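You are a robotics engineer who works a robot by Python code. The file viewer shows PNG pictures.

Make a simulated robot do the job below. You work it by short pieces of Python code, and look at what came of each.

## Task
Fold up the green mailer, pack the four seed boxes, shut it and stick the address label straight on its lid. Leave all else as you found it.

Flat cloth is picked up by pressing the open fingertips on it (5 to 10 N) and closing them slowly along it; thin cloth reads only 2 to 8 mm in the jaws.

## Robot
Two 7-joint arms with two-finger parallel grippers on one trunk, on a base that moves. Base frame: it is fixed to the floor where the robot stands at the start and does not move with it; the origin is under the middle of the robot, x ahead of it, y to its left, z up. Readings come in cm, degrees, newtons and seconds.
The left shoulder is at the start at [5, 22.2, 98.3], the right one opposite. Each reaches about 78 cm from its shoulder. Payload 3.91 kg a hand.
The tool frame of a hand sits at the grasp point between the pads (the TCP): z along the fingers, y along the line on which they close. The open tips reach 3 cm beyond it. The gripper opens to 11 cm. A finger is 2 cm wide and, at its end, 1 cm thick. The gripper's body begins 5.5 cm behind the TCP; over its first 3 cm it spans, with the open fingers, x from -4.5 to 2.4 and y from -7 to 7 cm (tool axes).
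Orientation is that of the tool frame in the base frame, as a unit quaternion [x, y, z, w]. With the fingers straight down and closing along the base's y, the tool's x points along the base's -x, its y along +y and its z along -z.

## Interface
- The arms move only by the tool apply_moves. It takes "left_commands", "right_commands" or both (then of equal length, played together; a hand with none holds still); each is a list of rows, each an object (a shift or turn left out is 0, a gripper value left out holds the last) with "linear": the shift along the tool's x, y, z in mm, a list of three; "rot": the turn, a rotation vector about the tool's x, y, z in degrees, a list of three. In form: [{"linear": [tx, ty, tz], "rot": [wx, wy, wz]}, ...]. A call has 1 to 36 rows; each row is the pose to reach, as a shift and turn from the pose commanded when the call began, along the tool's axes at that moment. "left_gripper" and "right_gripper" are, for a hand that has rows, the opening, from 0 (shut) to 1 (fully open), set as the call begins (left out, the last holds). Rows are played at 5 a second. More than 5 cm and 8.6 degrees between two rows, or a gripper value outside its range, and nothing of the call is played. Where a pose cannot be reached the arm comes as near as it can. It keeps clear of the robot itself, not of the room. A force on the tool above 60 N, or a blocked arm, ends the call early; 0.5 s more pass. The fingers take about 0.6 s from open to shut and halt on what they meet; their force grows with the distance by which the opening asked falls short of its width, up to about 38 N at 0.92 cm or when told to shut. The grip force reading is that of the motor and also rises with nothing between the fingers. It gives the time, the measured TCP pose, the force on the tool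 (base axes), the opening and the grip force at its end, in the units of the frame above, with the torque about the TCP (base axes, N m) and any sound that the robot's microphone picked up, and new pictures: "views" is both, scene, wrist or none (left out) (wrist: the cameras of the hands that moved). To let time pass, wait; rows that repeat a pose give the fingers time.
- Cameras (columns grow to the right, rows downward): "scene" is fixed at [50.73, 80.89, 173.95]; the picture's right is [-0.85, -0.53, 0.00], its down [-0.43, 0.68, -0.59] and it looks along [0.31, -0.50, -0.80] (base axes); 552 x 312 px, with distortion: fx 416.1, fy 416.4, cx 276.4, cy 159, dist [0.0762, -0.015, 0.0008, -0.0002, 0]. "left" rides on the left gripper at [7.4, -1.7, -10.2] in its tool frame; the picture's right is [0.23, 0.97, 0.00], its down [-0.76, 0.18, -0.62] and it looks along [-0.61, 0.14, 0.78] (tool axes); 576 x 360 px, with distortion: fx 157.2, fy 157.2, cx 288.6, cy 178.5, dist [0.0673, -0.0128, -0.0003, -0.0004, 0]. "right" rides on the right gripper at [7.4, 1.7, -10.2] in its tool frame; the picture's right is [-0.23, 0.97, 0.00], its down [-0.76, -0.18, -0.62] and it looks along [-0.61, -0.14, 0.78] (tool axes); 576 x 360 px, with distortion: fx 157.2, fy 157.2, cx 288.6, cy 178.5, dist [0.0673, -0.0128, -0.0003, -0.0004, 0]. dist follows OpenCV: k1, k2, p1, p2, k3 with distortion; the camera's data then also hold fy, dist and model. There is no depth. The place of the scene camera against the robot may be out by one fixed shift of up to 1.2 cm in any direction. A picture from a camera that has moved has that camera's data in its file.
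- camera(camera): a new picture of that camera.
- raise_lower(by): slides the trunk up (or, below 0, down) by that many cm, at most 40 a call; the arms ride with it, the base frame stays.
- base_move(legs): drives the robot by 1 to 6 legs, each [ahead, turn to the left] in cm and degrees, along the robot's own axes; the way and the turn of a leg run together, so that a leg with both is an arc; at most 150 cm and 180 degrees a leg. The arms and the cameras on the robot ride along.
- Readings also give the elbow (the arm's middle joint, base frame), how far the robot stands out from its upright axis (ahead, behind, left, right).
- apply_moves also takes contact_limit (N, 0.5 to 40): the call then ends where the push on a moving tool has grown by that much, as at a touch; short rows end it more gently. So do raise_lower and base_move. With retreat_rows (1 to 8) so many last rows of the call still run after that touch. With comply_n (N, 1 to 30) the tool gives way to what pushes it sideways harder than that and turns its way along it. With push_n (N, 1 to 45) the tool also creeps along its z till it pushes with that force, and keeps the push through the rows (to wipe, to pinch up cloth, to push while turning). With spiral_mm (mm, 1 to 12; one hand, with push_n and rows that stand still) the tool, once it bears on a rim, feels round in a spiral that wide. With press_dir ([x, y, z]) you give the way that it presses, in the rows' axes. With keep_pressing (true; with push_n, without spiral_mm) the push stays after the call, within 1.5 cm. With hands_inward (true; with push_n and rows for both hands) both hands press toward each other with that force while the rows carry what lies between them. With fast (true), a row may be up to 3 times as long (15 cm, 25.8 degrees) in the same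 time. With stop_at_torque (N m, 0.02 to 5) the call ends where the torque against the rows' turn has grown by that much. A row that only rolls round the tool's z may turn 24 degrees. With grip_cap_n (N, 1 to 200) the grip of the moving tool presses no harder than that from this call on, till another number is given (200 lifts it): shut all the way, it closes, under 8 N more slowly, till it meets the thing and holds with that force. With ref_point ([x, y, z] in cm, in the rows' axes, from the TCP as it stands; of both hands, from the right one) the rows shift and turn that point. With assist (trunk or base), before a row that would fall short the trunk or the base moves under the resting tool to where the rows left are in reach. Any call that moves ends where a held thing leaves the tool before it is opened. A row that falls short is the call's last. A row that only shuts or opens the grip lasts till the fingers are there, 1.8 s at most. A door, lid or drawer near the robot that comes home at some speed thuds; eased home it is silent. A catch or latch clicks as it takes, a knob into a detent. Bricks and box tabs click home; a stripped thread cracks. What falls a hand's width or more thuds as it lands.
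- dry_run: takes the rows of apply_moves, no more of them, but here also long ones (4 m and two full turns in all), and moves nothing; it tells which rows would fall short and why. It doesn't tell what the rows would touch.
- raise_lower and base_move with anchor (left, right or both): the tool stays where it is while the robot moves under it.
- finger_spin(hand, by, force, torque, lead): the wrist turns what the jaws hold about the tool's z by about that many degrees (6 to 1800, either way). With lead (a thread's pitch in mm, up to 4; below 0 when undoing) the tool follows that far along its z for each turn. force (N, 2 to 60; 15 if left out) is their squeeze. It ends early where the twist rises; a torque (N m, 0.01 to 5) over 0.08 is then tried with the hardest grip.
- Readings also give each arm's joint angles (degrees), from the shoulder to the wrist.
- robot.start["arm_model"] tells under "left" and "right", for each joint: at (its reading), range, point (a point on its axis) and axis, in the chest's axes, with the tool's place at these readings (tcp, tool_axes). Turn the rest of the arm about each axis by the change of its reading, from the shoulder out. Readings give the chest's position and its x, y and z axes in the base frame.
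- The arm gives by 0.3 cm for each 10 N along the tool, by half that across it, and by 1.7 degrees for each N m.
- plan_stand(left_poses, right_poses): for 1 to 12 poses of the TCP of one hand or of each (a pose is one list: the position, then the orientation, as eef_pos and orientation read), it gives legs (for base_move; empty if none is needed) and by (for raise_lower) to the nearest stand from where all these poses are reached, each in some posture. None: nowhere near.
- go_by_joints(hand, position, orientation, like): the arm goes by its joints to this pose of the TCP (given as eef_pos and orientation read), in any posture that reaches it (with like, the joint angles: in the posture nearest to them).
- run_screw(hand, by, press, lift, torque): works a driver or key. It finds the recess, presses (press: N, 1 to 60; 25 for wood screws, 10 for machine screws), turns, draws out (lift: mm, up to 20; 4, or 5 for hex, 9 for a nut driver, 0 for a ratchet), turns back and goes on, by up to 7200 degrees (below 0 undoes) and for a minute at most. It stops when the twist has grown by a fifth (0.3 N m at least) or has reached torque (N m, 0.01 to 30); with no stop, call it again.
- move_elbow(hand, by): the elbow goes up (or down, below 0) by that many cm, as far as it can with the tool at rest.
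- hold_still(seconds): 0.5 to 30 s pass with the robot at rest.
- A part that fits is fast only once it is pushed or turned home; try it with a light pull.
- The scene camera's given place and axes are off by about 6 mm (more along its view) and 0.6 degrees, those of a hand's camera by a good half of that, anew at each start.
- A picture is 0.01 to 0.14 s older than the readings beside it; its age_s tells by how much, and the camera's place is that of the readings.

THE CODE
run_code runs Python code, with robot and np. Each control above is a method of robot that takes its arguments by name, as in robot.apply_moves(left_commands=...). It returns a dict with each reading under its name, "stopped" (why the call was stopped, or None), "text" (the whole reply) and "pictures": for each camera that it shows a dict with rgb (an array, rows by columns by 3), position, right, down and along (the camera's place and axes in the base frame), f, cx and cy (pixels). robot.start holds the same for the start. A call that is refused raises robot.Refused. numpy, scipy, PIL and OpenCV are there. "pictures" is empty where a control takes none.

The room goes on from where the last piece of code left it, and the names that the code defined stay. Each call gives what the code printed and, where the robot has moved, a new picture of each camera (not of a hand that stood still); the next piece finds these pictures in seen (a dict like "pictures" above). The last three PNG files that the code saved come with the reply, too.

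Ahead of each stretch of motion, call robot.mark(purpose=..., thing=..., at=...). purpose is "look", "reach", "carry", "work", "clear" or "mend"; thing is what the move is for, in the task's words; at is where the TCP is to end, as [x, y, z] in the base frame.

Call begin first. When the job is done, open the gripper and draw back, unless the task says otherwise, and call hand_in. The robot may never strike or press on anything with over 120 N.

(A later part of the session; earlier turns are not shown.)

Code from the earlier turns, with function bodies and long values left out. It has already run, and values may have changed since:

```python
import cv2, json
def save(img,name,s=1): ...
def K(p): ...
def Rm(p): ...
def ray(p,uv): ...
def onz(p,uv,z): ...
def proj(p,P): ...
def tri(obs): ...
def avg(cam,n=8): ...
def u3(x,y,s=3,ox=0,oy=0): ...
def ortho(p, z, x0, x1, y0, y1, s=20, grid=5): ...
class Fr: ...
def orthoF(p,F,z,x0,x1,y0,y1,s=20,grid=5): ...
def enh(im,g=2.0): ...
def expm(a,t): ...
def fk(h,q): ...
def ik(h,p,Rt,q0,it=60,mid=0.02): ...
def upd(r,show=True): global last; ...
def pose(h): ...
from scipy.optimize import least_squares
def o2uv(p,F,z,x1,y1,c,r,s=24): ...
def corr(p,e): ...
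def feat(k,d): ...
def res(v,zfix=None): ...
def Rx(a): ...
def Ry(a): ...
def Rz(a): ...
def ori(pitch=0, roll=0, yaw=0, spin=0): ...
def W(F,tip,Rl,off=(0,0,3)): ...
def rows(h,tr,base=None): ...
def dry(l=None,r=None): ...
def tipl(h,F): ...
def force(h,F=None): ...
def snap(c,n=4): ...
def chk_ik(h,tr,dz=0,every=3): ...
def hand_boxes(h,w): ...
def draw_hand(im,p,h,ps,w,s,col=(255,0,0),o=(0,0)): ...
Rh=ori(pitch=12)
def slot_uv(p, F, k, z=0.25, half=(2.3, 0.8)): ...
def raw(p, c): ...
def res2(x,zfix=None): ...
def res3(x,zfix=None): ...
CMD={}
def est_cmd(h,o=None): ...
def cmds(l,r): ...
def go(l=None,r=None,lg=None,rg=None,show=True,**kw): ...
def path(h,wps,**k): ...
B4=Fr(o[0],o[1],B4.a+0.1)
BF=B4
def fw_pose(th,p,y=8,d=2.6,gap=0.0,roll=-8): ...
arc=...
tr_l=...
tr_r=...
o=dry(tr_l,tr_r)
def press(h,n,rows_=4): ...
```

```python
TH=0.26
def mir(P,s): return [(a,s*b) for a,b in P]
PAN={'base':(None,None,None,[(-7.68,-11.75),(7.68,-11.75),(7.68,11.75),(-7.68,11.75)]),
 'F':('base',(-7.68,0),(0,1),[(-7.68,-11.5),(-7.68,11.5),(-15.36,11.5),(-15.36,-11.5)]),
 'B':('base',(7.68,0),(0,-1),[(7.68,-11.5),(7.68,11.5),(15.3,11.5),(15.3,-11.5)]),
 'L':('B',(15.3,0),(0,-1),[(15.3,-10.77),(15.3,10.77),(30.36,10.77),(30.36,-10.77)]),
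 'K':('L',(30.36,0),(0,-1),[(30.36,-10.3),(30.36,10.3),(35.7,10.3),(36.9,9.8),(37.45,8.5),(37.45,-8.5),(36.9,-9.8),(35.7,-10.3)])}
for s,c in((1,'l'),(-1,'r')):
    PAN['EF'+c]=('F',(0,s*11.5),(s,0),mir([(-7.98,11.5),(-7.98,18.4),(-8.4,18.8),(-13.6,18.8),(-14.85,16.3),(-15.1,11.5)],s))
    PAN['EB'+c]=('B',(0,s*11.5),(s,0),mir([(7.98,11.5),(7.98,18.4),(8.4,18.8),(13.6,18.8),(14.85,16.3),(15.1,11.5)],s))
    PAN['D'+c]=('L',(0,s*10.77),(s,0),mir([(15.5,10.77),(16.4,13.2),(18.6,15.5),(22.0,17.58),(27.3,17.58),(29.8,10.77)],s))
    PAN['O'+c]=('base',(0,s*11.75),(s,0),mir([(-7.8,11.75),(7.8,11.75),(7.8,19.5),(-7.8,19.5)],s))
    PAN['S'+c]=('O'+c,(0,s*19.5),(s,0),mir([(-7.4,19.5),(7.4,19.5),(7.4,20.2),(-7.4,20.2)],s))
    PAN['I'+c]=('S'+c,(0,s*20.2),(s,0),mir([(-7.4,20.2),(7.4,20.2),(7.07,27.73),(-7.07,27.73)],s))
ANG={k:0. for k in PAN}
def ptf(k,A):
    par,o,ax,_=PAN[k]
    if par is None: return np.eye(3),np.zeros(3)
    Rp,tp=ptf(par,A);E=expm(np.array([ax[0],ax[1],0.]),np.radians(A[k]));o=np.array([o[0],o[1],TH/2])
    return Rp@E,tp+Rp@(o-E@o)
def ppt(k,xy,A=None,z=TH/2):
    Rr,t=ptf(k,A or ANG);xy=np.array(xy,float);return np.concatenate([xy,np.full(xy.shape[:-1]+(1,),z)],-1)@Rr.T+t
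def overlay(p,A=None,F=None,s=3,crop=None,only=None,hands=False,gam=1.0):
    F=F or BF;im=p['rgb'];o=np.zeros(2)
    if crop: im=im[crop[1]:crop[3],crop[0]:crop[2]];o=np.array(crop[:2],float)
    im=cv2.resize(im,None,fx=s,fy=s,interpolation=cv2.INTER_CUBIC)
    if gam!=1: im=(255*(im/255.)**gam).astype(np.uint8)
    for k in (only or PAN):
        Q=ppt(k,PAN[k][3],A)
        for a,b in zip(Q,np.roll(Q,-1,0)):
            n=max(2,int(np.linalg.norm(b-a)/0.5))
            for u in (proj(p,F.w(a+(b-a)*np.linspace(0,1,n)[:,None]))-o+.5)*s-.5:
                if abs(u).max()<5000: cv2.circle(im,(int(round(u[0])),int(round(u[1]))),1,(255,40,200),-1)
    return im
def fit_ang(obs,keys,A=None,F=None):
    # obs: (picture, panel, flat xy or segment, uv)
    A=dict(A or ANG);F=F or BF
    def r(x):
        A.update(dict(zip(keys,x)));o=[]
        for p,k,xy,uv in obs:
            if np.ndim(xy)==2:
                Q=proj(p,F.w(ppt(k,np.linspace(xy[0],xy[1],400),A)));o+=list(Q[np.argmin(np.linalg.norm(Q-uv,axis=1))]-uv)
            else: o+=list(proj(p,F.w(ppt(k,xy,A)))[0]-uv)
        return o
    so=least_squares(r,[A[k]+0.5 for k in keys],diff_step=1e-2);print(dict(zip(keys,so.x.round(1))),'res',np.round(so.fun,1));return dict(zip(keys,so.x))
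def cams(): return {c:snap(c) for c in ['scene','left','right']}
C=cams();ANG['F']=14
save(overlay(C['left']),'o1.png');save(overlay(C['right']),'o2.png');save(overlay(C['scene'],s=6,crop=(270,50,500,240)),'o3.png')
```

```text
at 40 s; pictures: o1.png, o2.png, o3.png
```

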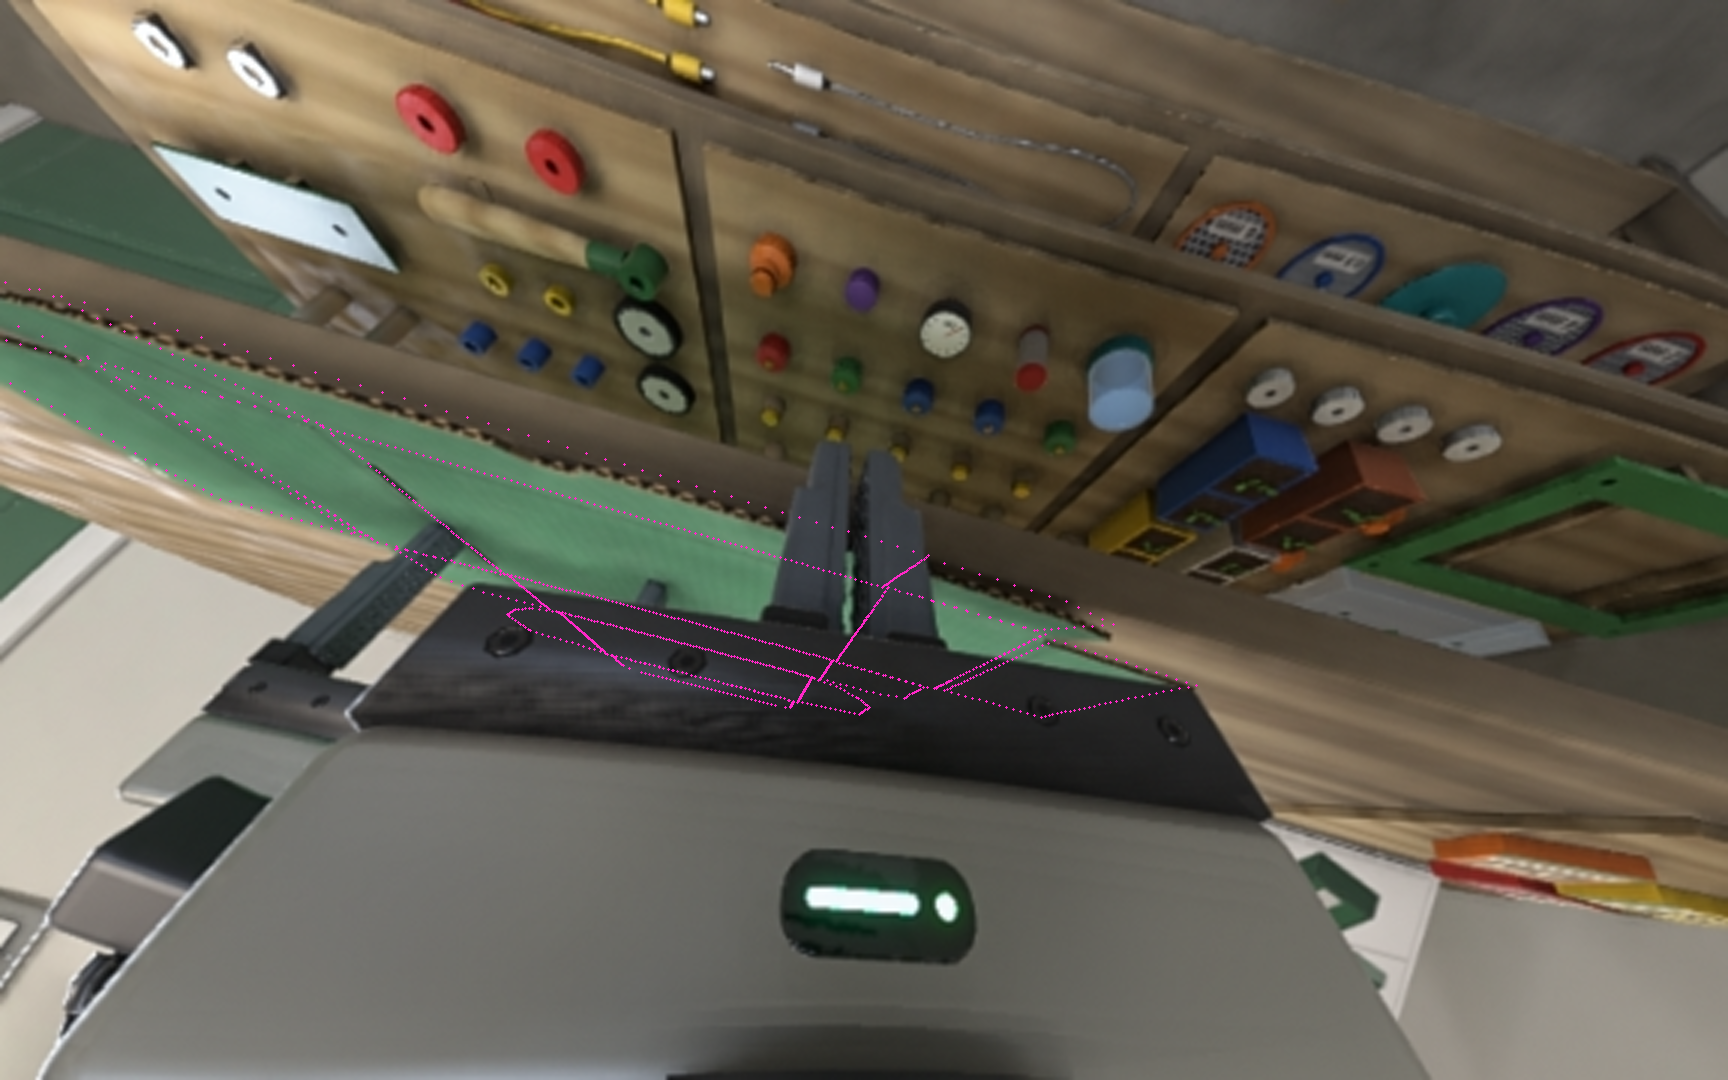

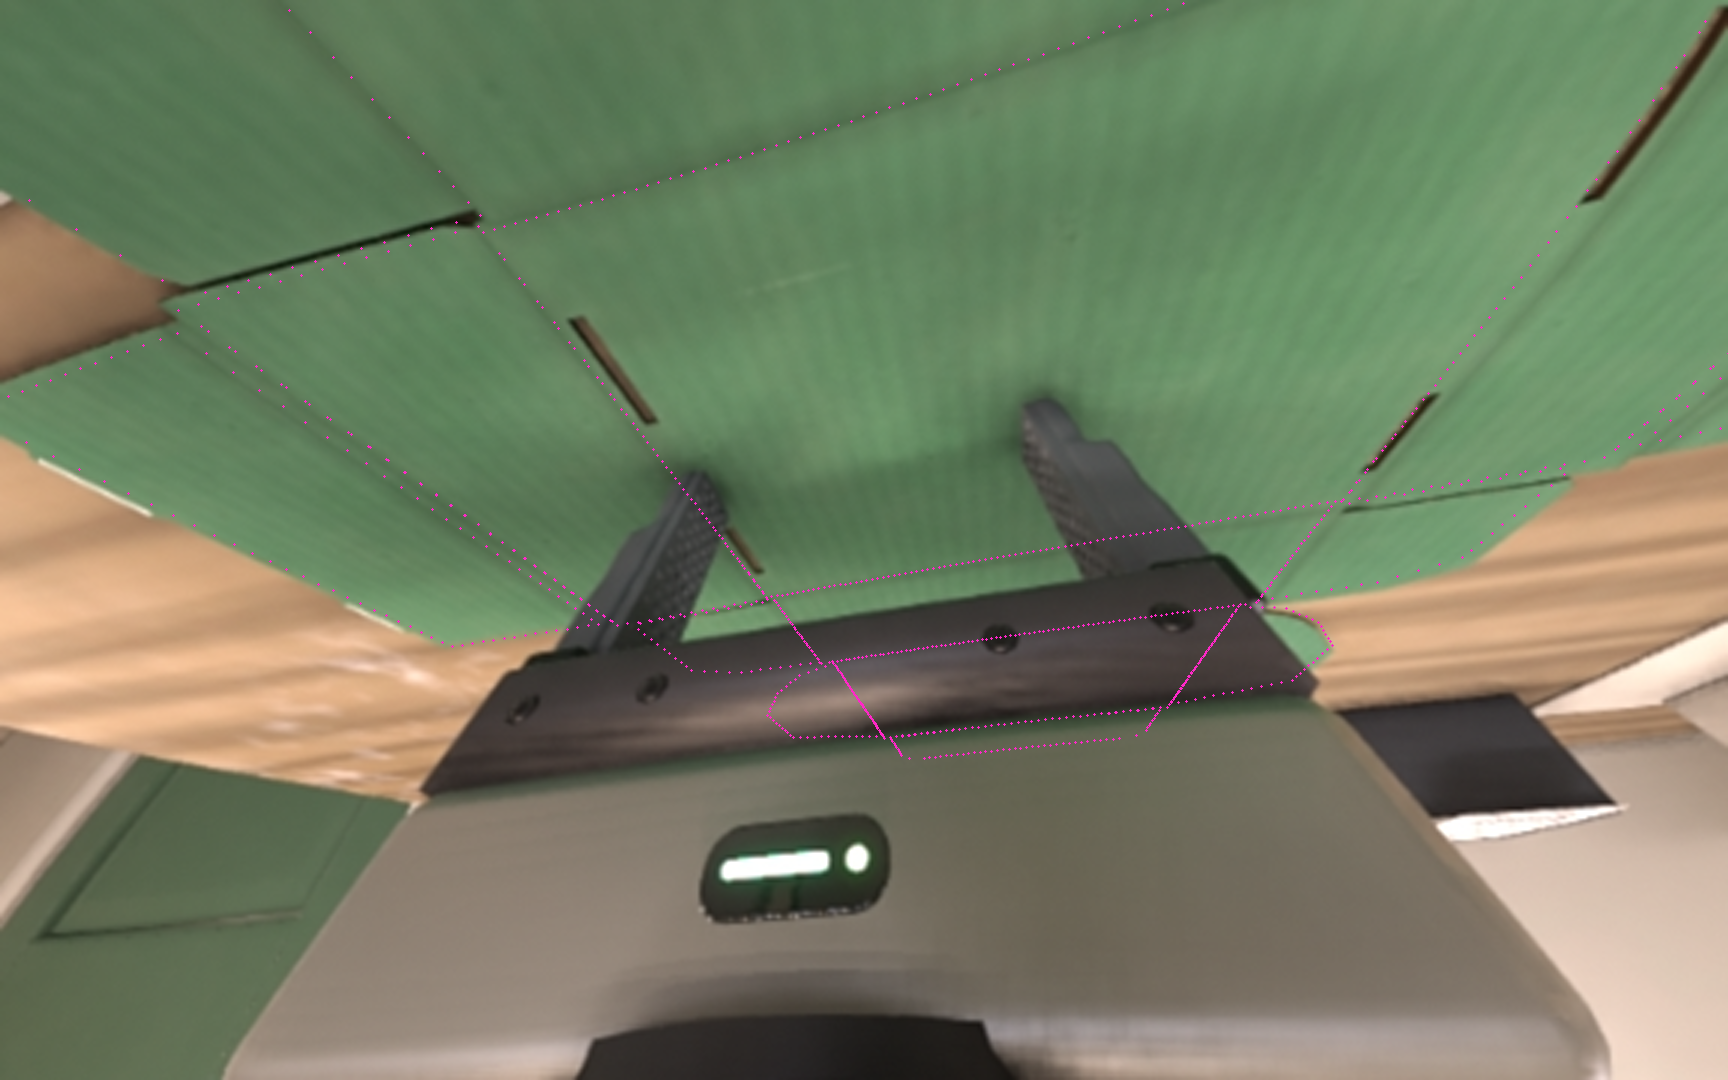

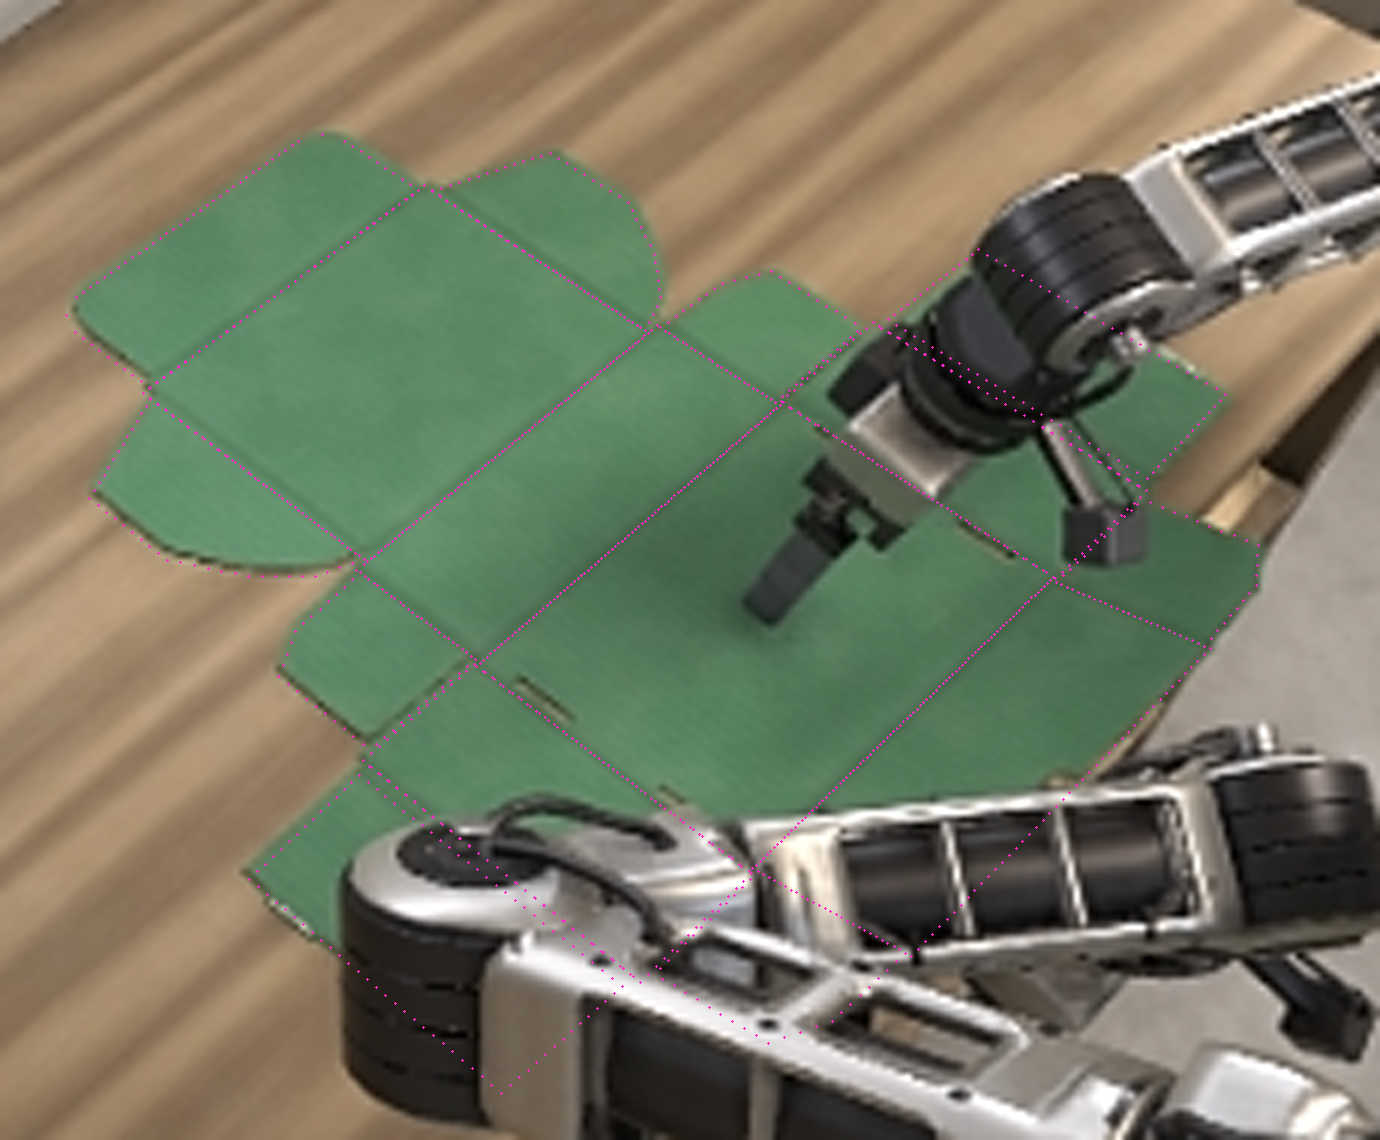

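```python
def fwp(th): return fw_pose(th,np.interp(th,[20,60],[24,28]),y=8.5,roll=-7,gap=-0.05,d=np.interp(th,[60,110],[2.6,2.0]))
tr=[fwp(th) for th in(23,31,41,52,63,74,85,95,103,108,108,108,108,108)]
go(l=tr)
C=cams();ANG['F']=108
save(overlay(C['left'],s=2),'o1.png');save(overlay(C['right'],s=2),'o2.png');save(overlay(C['scene'],s=5,crop=(270,50,500,240)),'o3.png')
```

```text
t=42.7  {'right_still pressing with': 25}
  l tip [-7.07  8.55  5.23] z [ 0.47 -0.11 -0.87] F [-3.4 -0.1  1.4] mean [-3.58  0.13  0.79] T [-0.01  0.06  0.02] w 0.44 g 0.2
  r tip [ 0.5  -5.47  0.51] z [ 0.22 -0.   -0.98] F [-3.7 -2.7 23.5] mean [-2.62 -2.44 24.44] T [-0.12  0.18 -0.21] w 9.96 g 0.0
at 43 s; pictures: scene, left, o1.png, o2.png, o3.png
```

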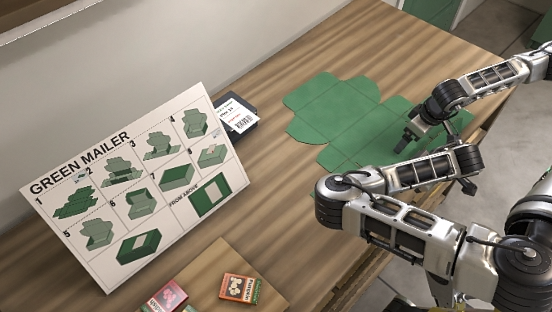

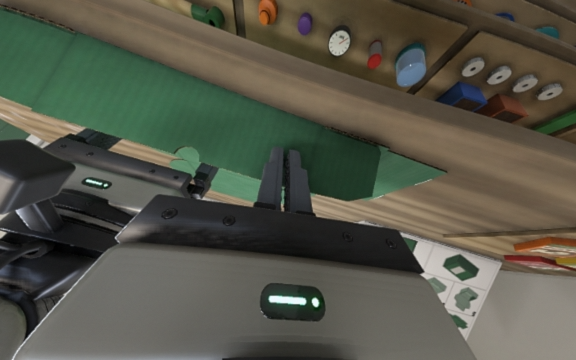

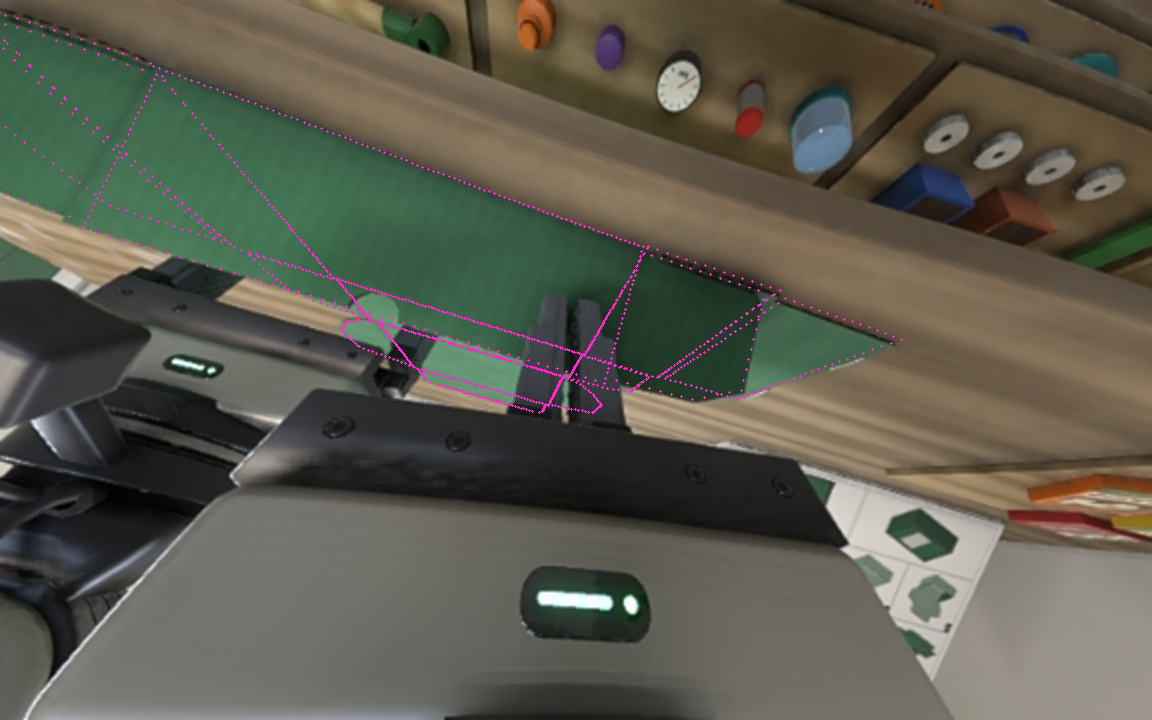

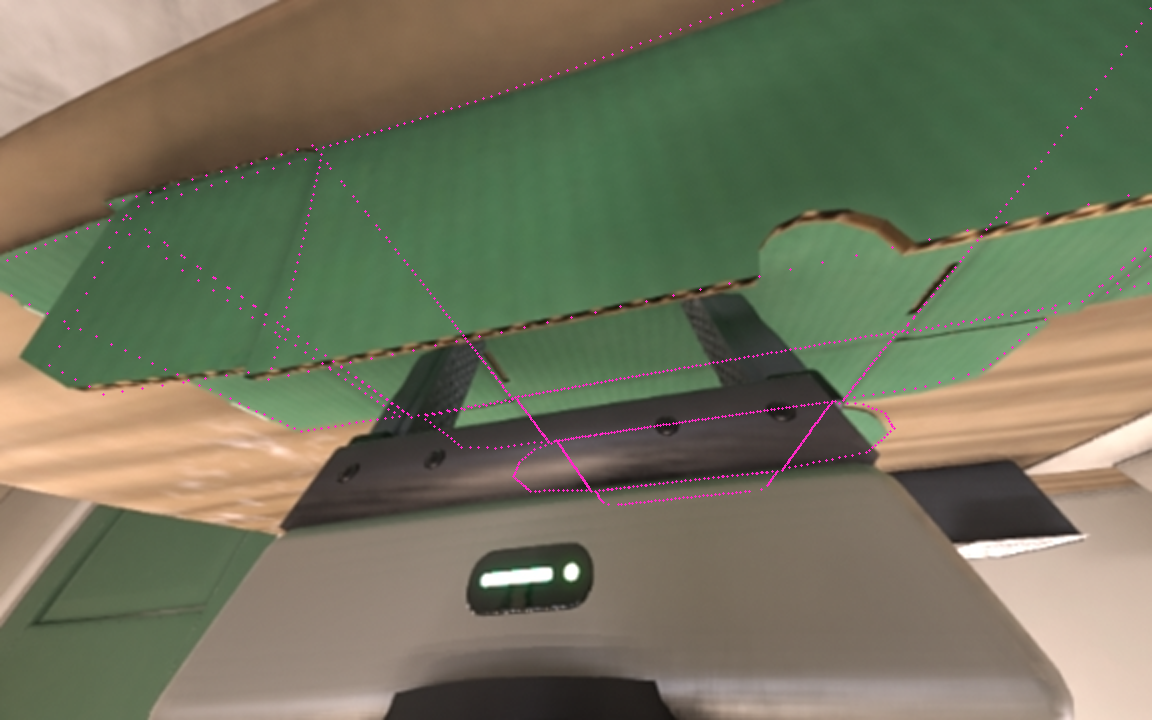

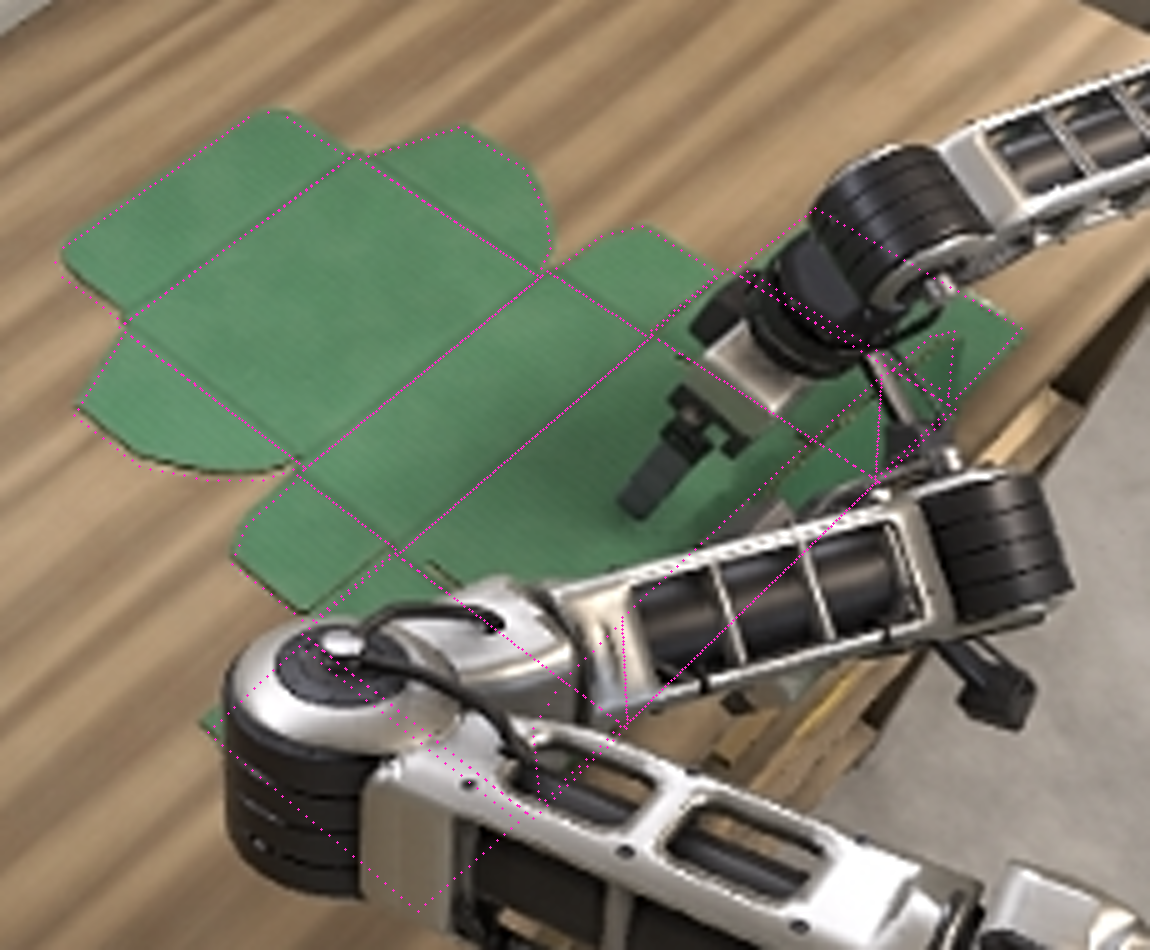

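```python
C108=C
go(l=[fwp(th) for th in(102,94,86,80,80,80,80)])
C=cams();ANG['F']=90
save(overlay(C['left'],s=2),'o1.png');save(overlay(C['right'],s=2),'o2.png')
```

```text
t=44.2  {'right_still pressing with': 25}
  l tip [-9.66  8.55  4.74] z [ 0.47 -0.11 -0.87] F [-1.7  0.1 -1. ] mean [-1.7  -0.04 -0.14] T [ 0.01  0.08 -0.01] w 0.44 g 0.0
  r tip [ 0.51 -5.47  0.51] z [ 0.22 -0.   -0.98] F [-2.5 -2.9 24.6] mean [-2.66 -2.05 24.69] T [-0.09  0.14 -0.25] w 9.96 g 0.1
at 44 s; pictures: scene, left, o1.png, o2.png
```

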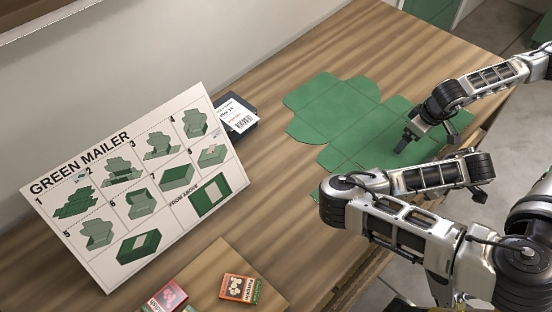

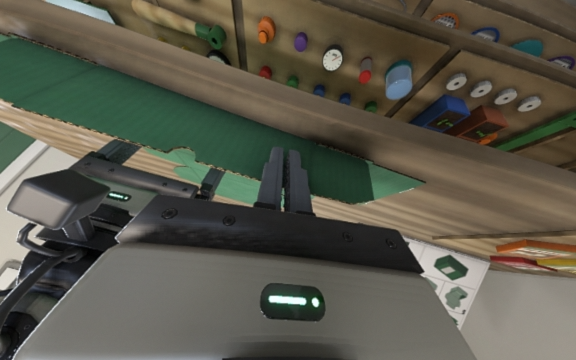

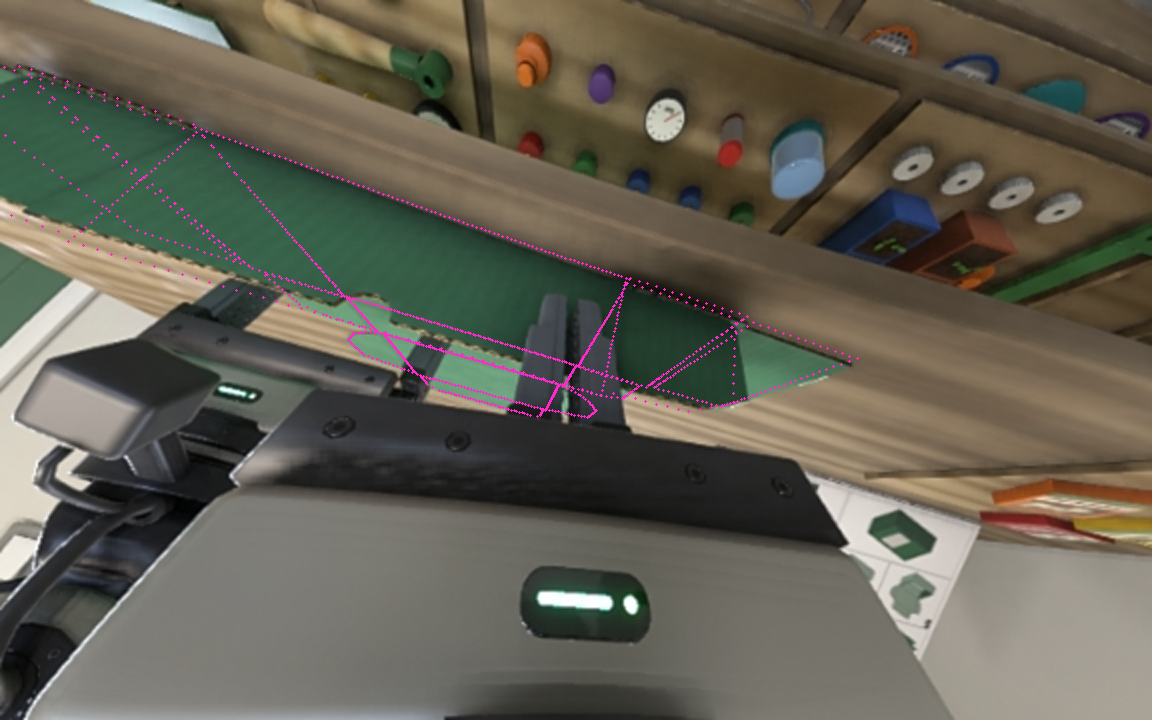

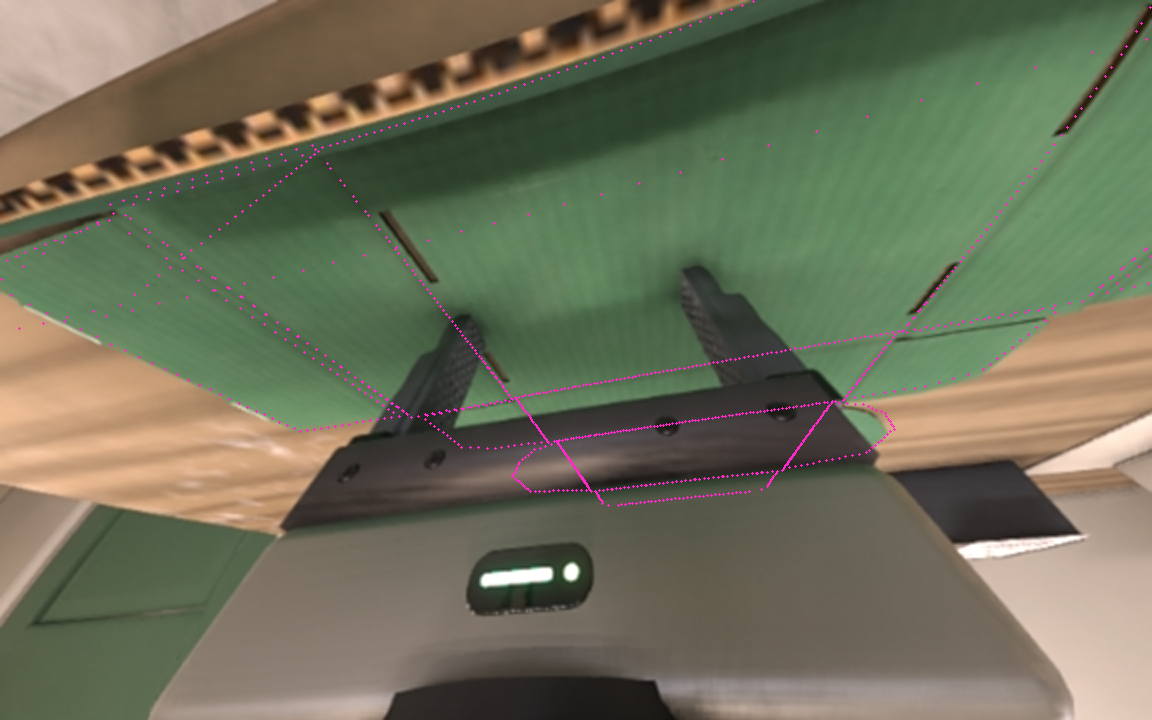

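```python
tr=[fwp(th) for th in(86,96,107,118,127,134,138,138,138,138,138,138)]
o=dry(l=tr)
if 'every row' in o['text']:
    robot.mark(purpose='work',thing='green mailer: front wall',at=tr[-1][0].tolist())
    go(l=tr)
    C=cams();ANG['F']=138
    save(overlay(C['left'],s=2),'o1.png');save(overlay(C['right'],s=2),'o2.png')
```

```text
dry: every row is in reach
t=46.7  {'right_still pressing with': 25}
  l tip [-4.65  8.58  3.75] z [ 0.47 -0.11 -0.88] F [-4.2  0.1  2.7] mean [-3.54 -0.16  2.26] T [0.03 0.06 0.04] w 0.42 g 0.0
  r tip [ 0.51 -5.47  0.51] z [ 0.22 -0.   -0.98] F [-2.1 -3.  24.3] mean [-2.16 -2.62 24.29] T [-0.12  0.12 -0.24] w 9.96 g 0.1
at 47 s; pictures: scene, left, o1.png, o2.png
```

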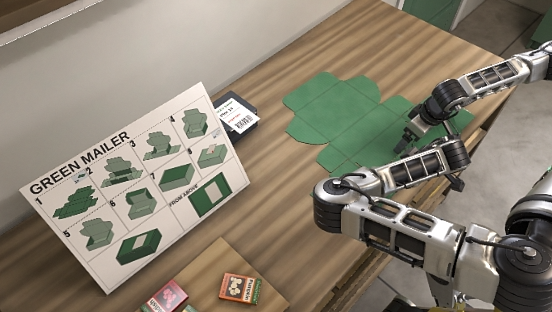

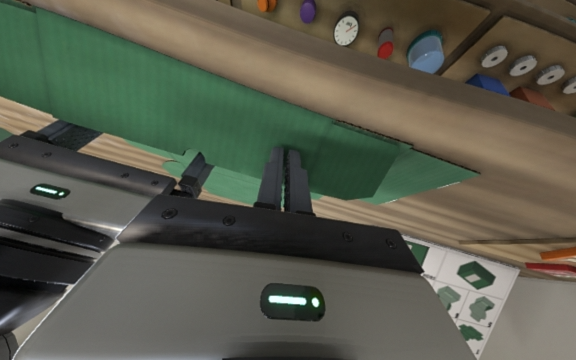

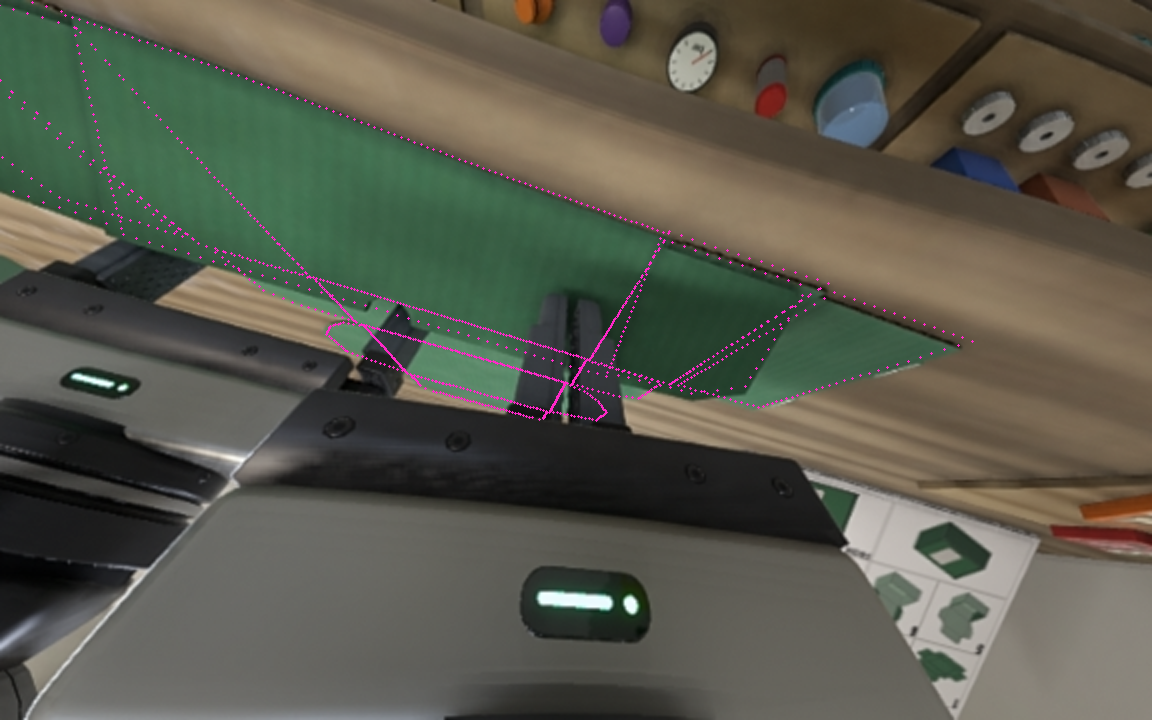

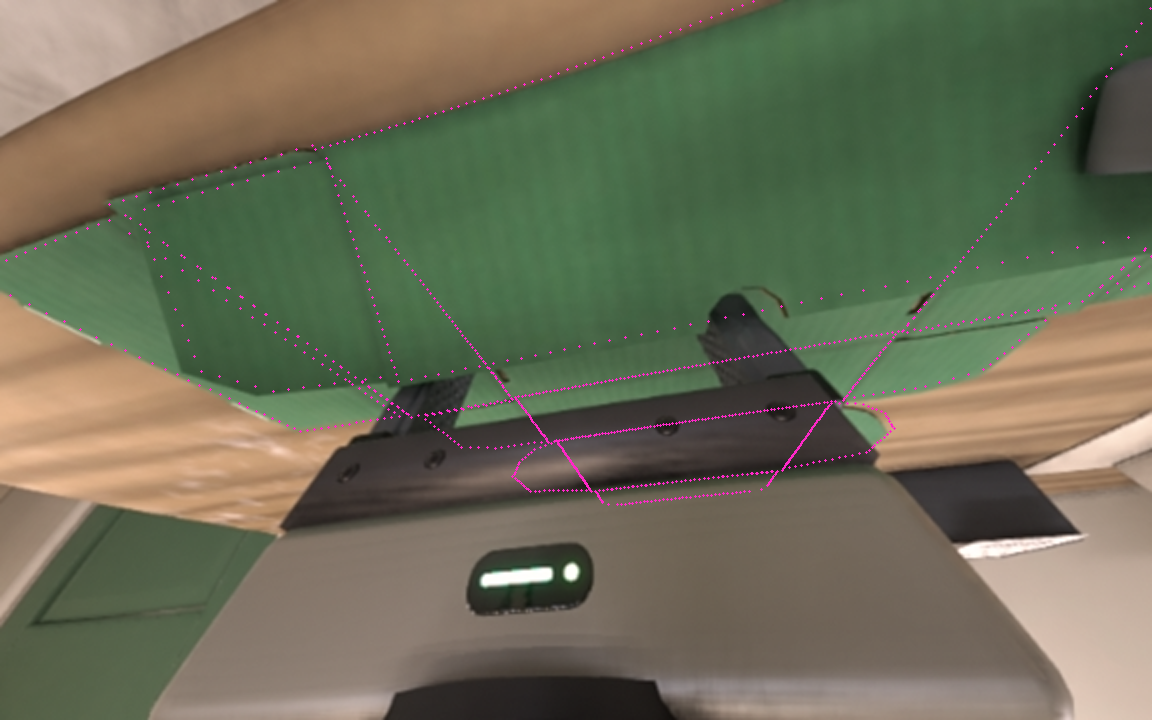

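```python
C138=C
robot.mark(purpose='clear',thing='green mailer: front wall',at=fwp(76)[0].tolist())
go(l=[fwp(th) for th in(131,119,105,92,82,76,76,76,76)])
C=cams();ANG['F']=86
save(overlay(C['left'],s=2),'o1.png');save(overlay(C['right'],s=2),'o2.png')
```

```text
t=49.4  {'right_still pressing with': 25}
  l tip [-9.81  8.47  4.74] z [ 0.47 -0.11 -0.88] F [-1.   0.6  0.1] mean [-0.63 -0.02 -0.01] T [0.02 0.05 0.03] w 0.42 g 0.1
  r tip [ 0.51 -5.47  0.51] z [ 0.22 -0.   -0.98] F [-2.  -1.2 25.2] mean [-2.45 -2.22 24.42] T [-0.13  0.14 -0.22] w 9.96 g 0.0
at 49 s; pictures: scene, left, o1.png, o2.png
```

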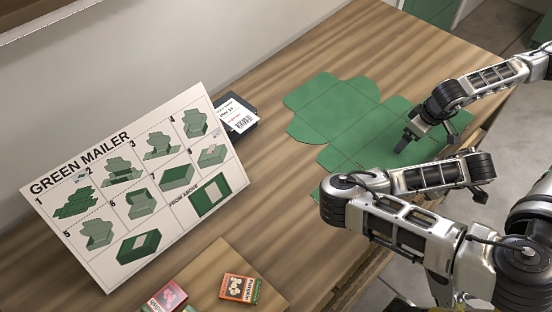

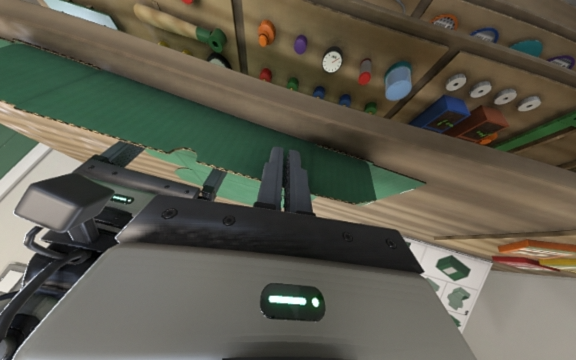

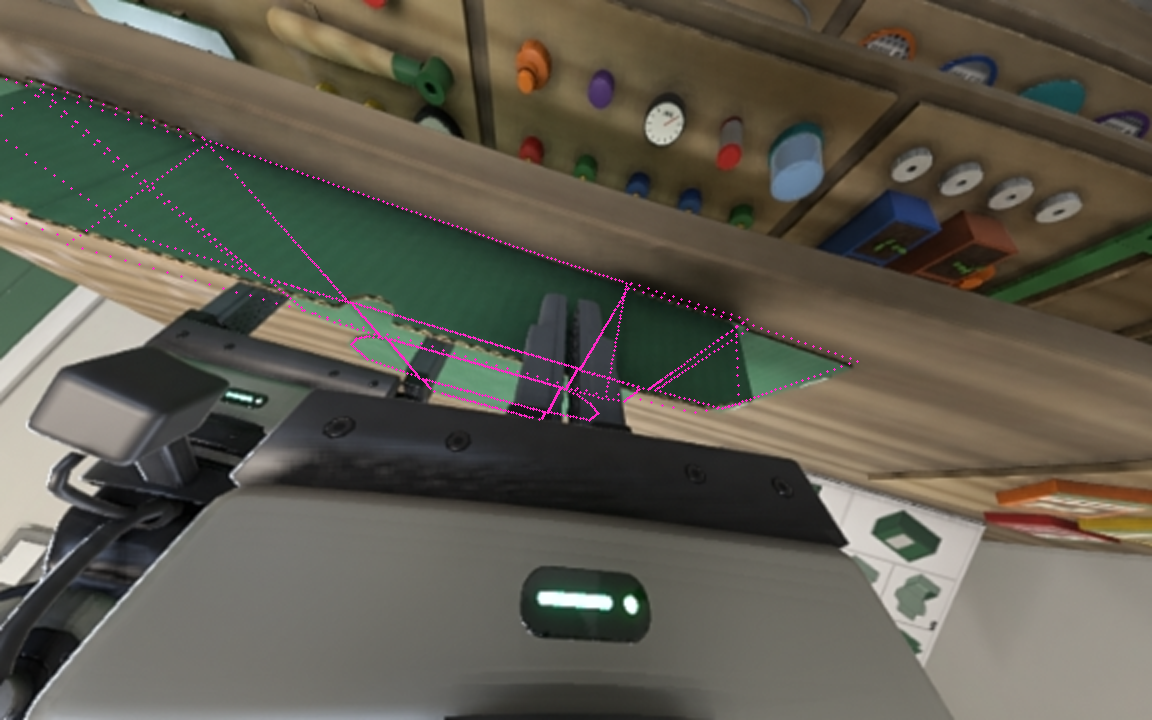

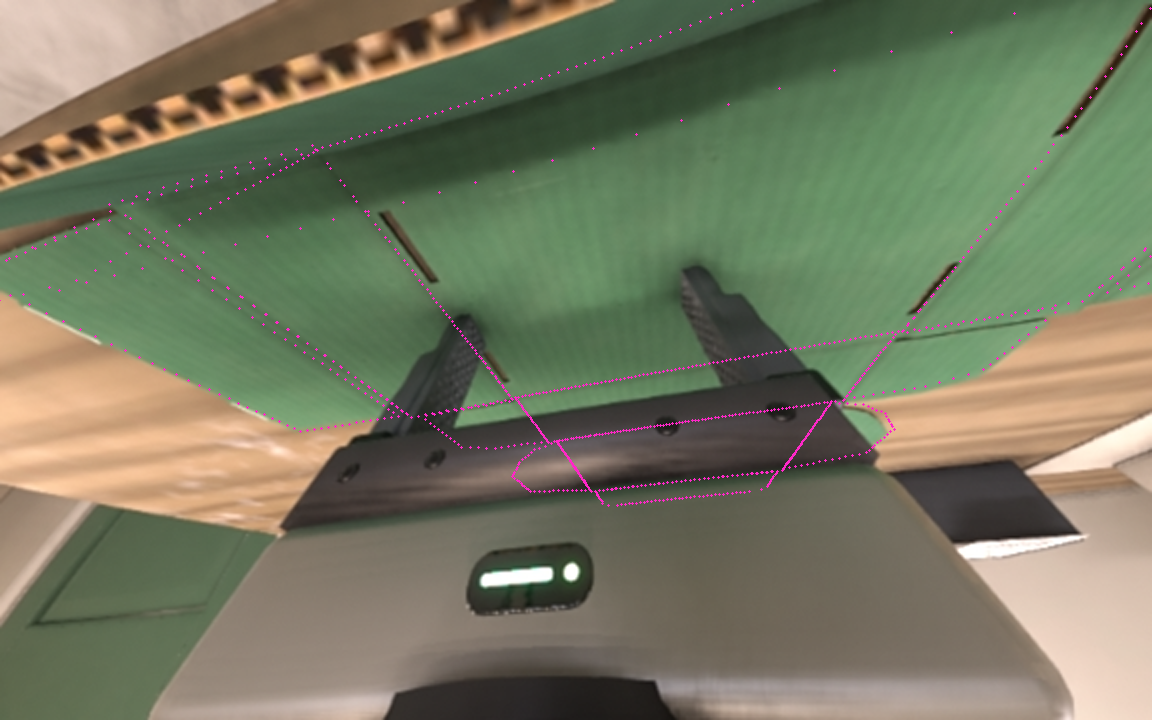

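```python
robot.mark(purpose='reach',thing='green mailer: floor',at=W(BF,[4.6,-5.5,0.5],Rh)[0].tolist())
tr=path('right',[W(BF,[0.7,-5.5,1.1],Rh),W(BF,[4.2,-5.5,1.3],Rh),W(BF,[4.6,-5.5,0.7],Rh)],n=5)
go(r=tr)
press('right',28)
def fwp(th): return fw_pose(th,np.interp(th,[20,60,130,172],[24,28,28,8]),y=8.5,roll=np.interp(th,[130,172],[-7,-3]),gap=-0.05,d=np.interp(th,[60,110],[2.6,2.0]))
tr=[fwp(th) for th in(83,94,107,120,133,144,153,160,165,168,168,168,168,168)]
o=dry(l=tr)
if 'every row' in o['text']:
    robot.mark(purpose='work',thing='green mailer: front wall',at=tr[-1][0].tolist())
    go(l=tr,contact_limit=14)
    for k in range(2):
        r=upd(robot.hold_still(seconds=2),False);print(r['clock'],BF.R.T@np.array(r.get('left_mean force',r['left_wrist_force'])))
    C=cams();ANG['F']=168
    save(overlay(C['left'],s=2),'o1.png');save(overlay(C['right'],s=2),'o2.png')
```

```text
t=50.7  
  l tip [-9.73  8.63  4.64] z [ 0.47 -0.11 -0.88] F [-0.2 -0.1 -1.6] mean None T [ 0.   -0.01  0.02] w 0.42 g 0.2
  ! right off target by [-0.25  0.06 -0.46] 0.7
  r tip [ 4.25 -5.46  0.48] z [ 0.2   0.   -0.98] F [-3.  -1.2  8.1] mean None T [-0.03  0.16 -0.05] w 9.93 g 0.1
t=51.7  {'right_still pressing with': 28}
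  l tip [-9.95  8.5   4.66] z [ 0.47 -0.11 -0.88] F [ 0.3 -0.4  0.1] mean [ 0.13  0.01 -0.23] T [-0.04 -0.01  0.01] w 0.42 g 0.0
  r tip [ 4.29 -5.45  0.45] z [ 0.2   0.   -0.98] F [-7.5 -4.2 28.5] mean [-6.47 -2.51 22.33] T [-0.13  0.37  0.  ] w 9.93 g 0.1
dry: every row is in reach
t=55.4 stopped in row 8 (left hand): the force on the tool changed by as much as was asked; the commanded pose now lies on the row's line, as far along as the tool got {'right_still pressing with': 28}
  l tip [-4.2   8.35  3.44] z [ 0.34 -0.09 -0.94] F [-3.1  1.5  3. ] mean None T [0.07 0.02 0.02] w 0.43 g 1.0
  r tip [ 4.3  -5.45  0.45] z [ 0.2   0.   -0.98] F [-6.6 -4.  28.6] mean None T [-0.13  0.37 -0.01] w 9.93 g 0.1
57.4 [-4.21  1.57  3.45]
59.4 [-4.09  1.54  3.62]
at 59 s; pictures: scene, right, left, o1.png, o2.png
```

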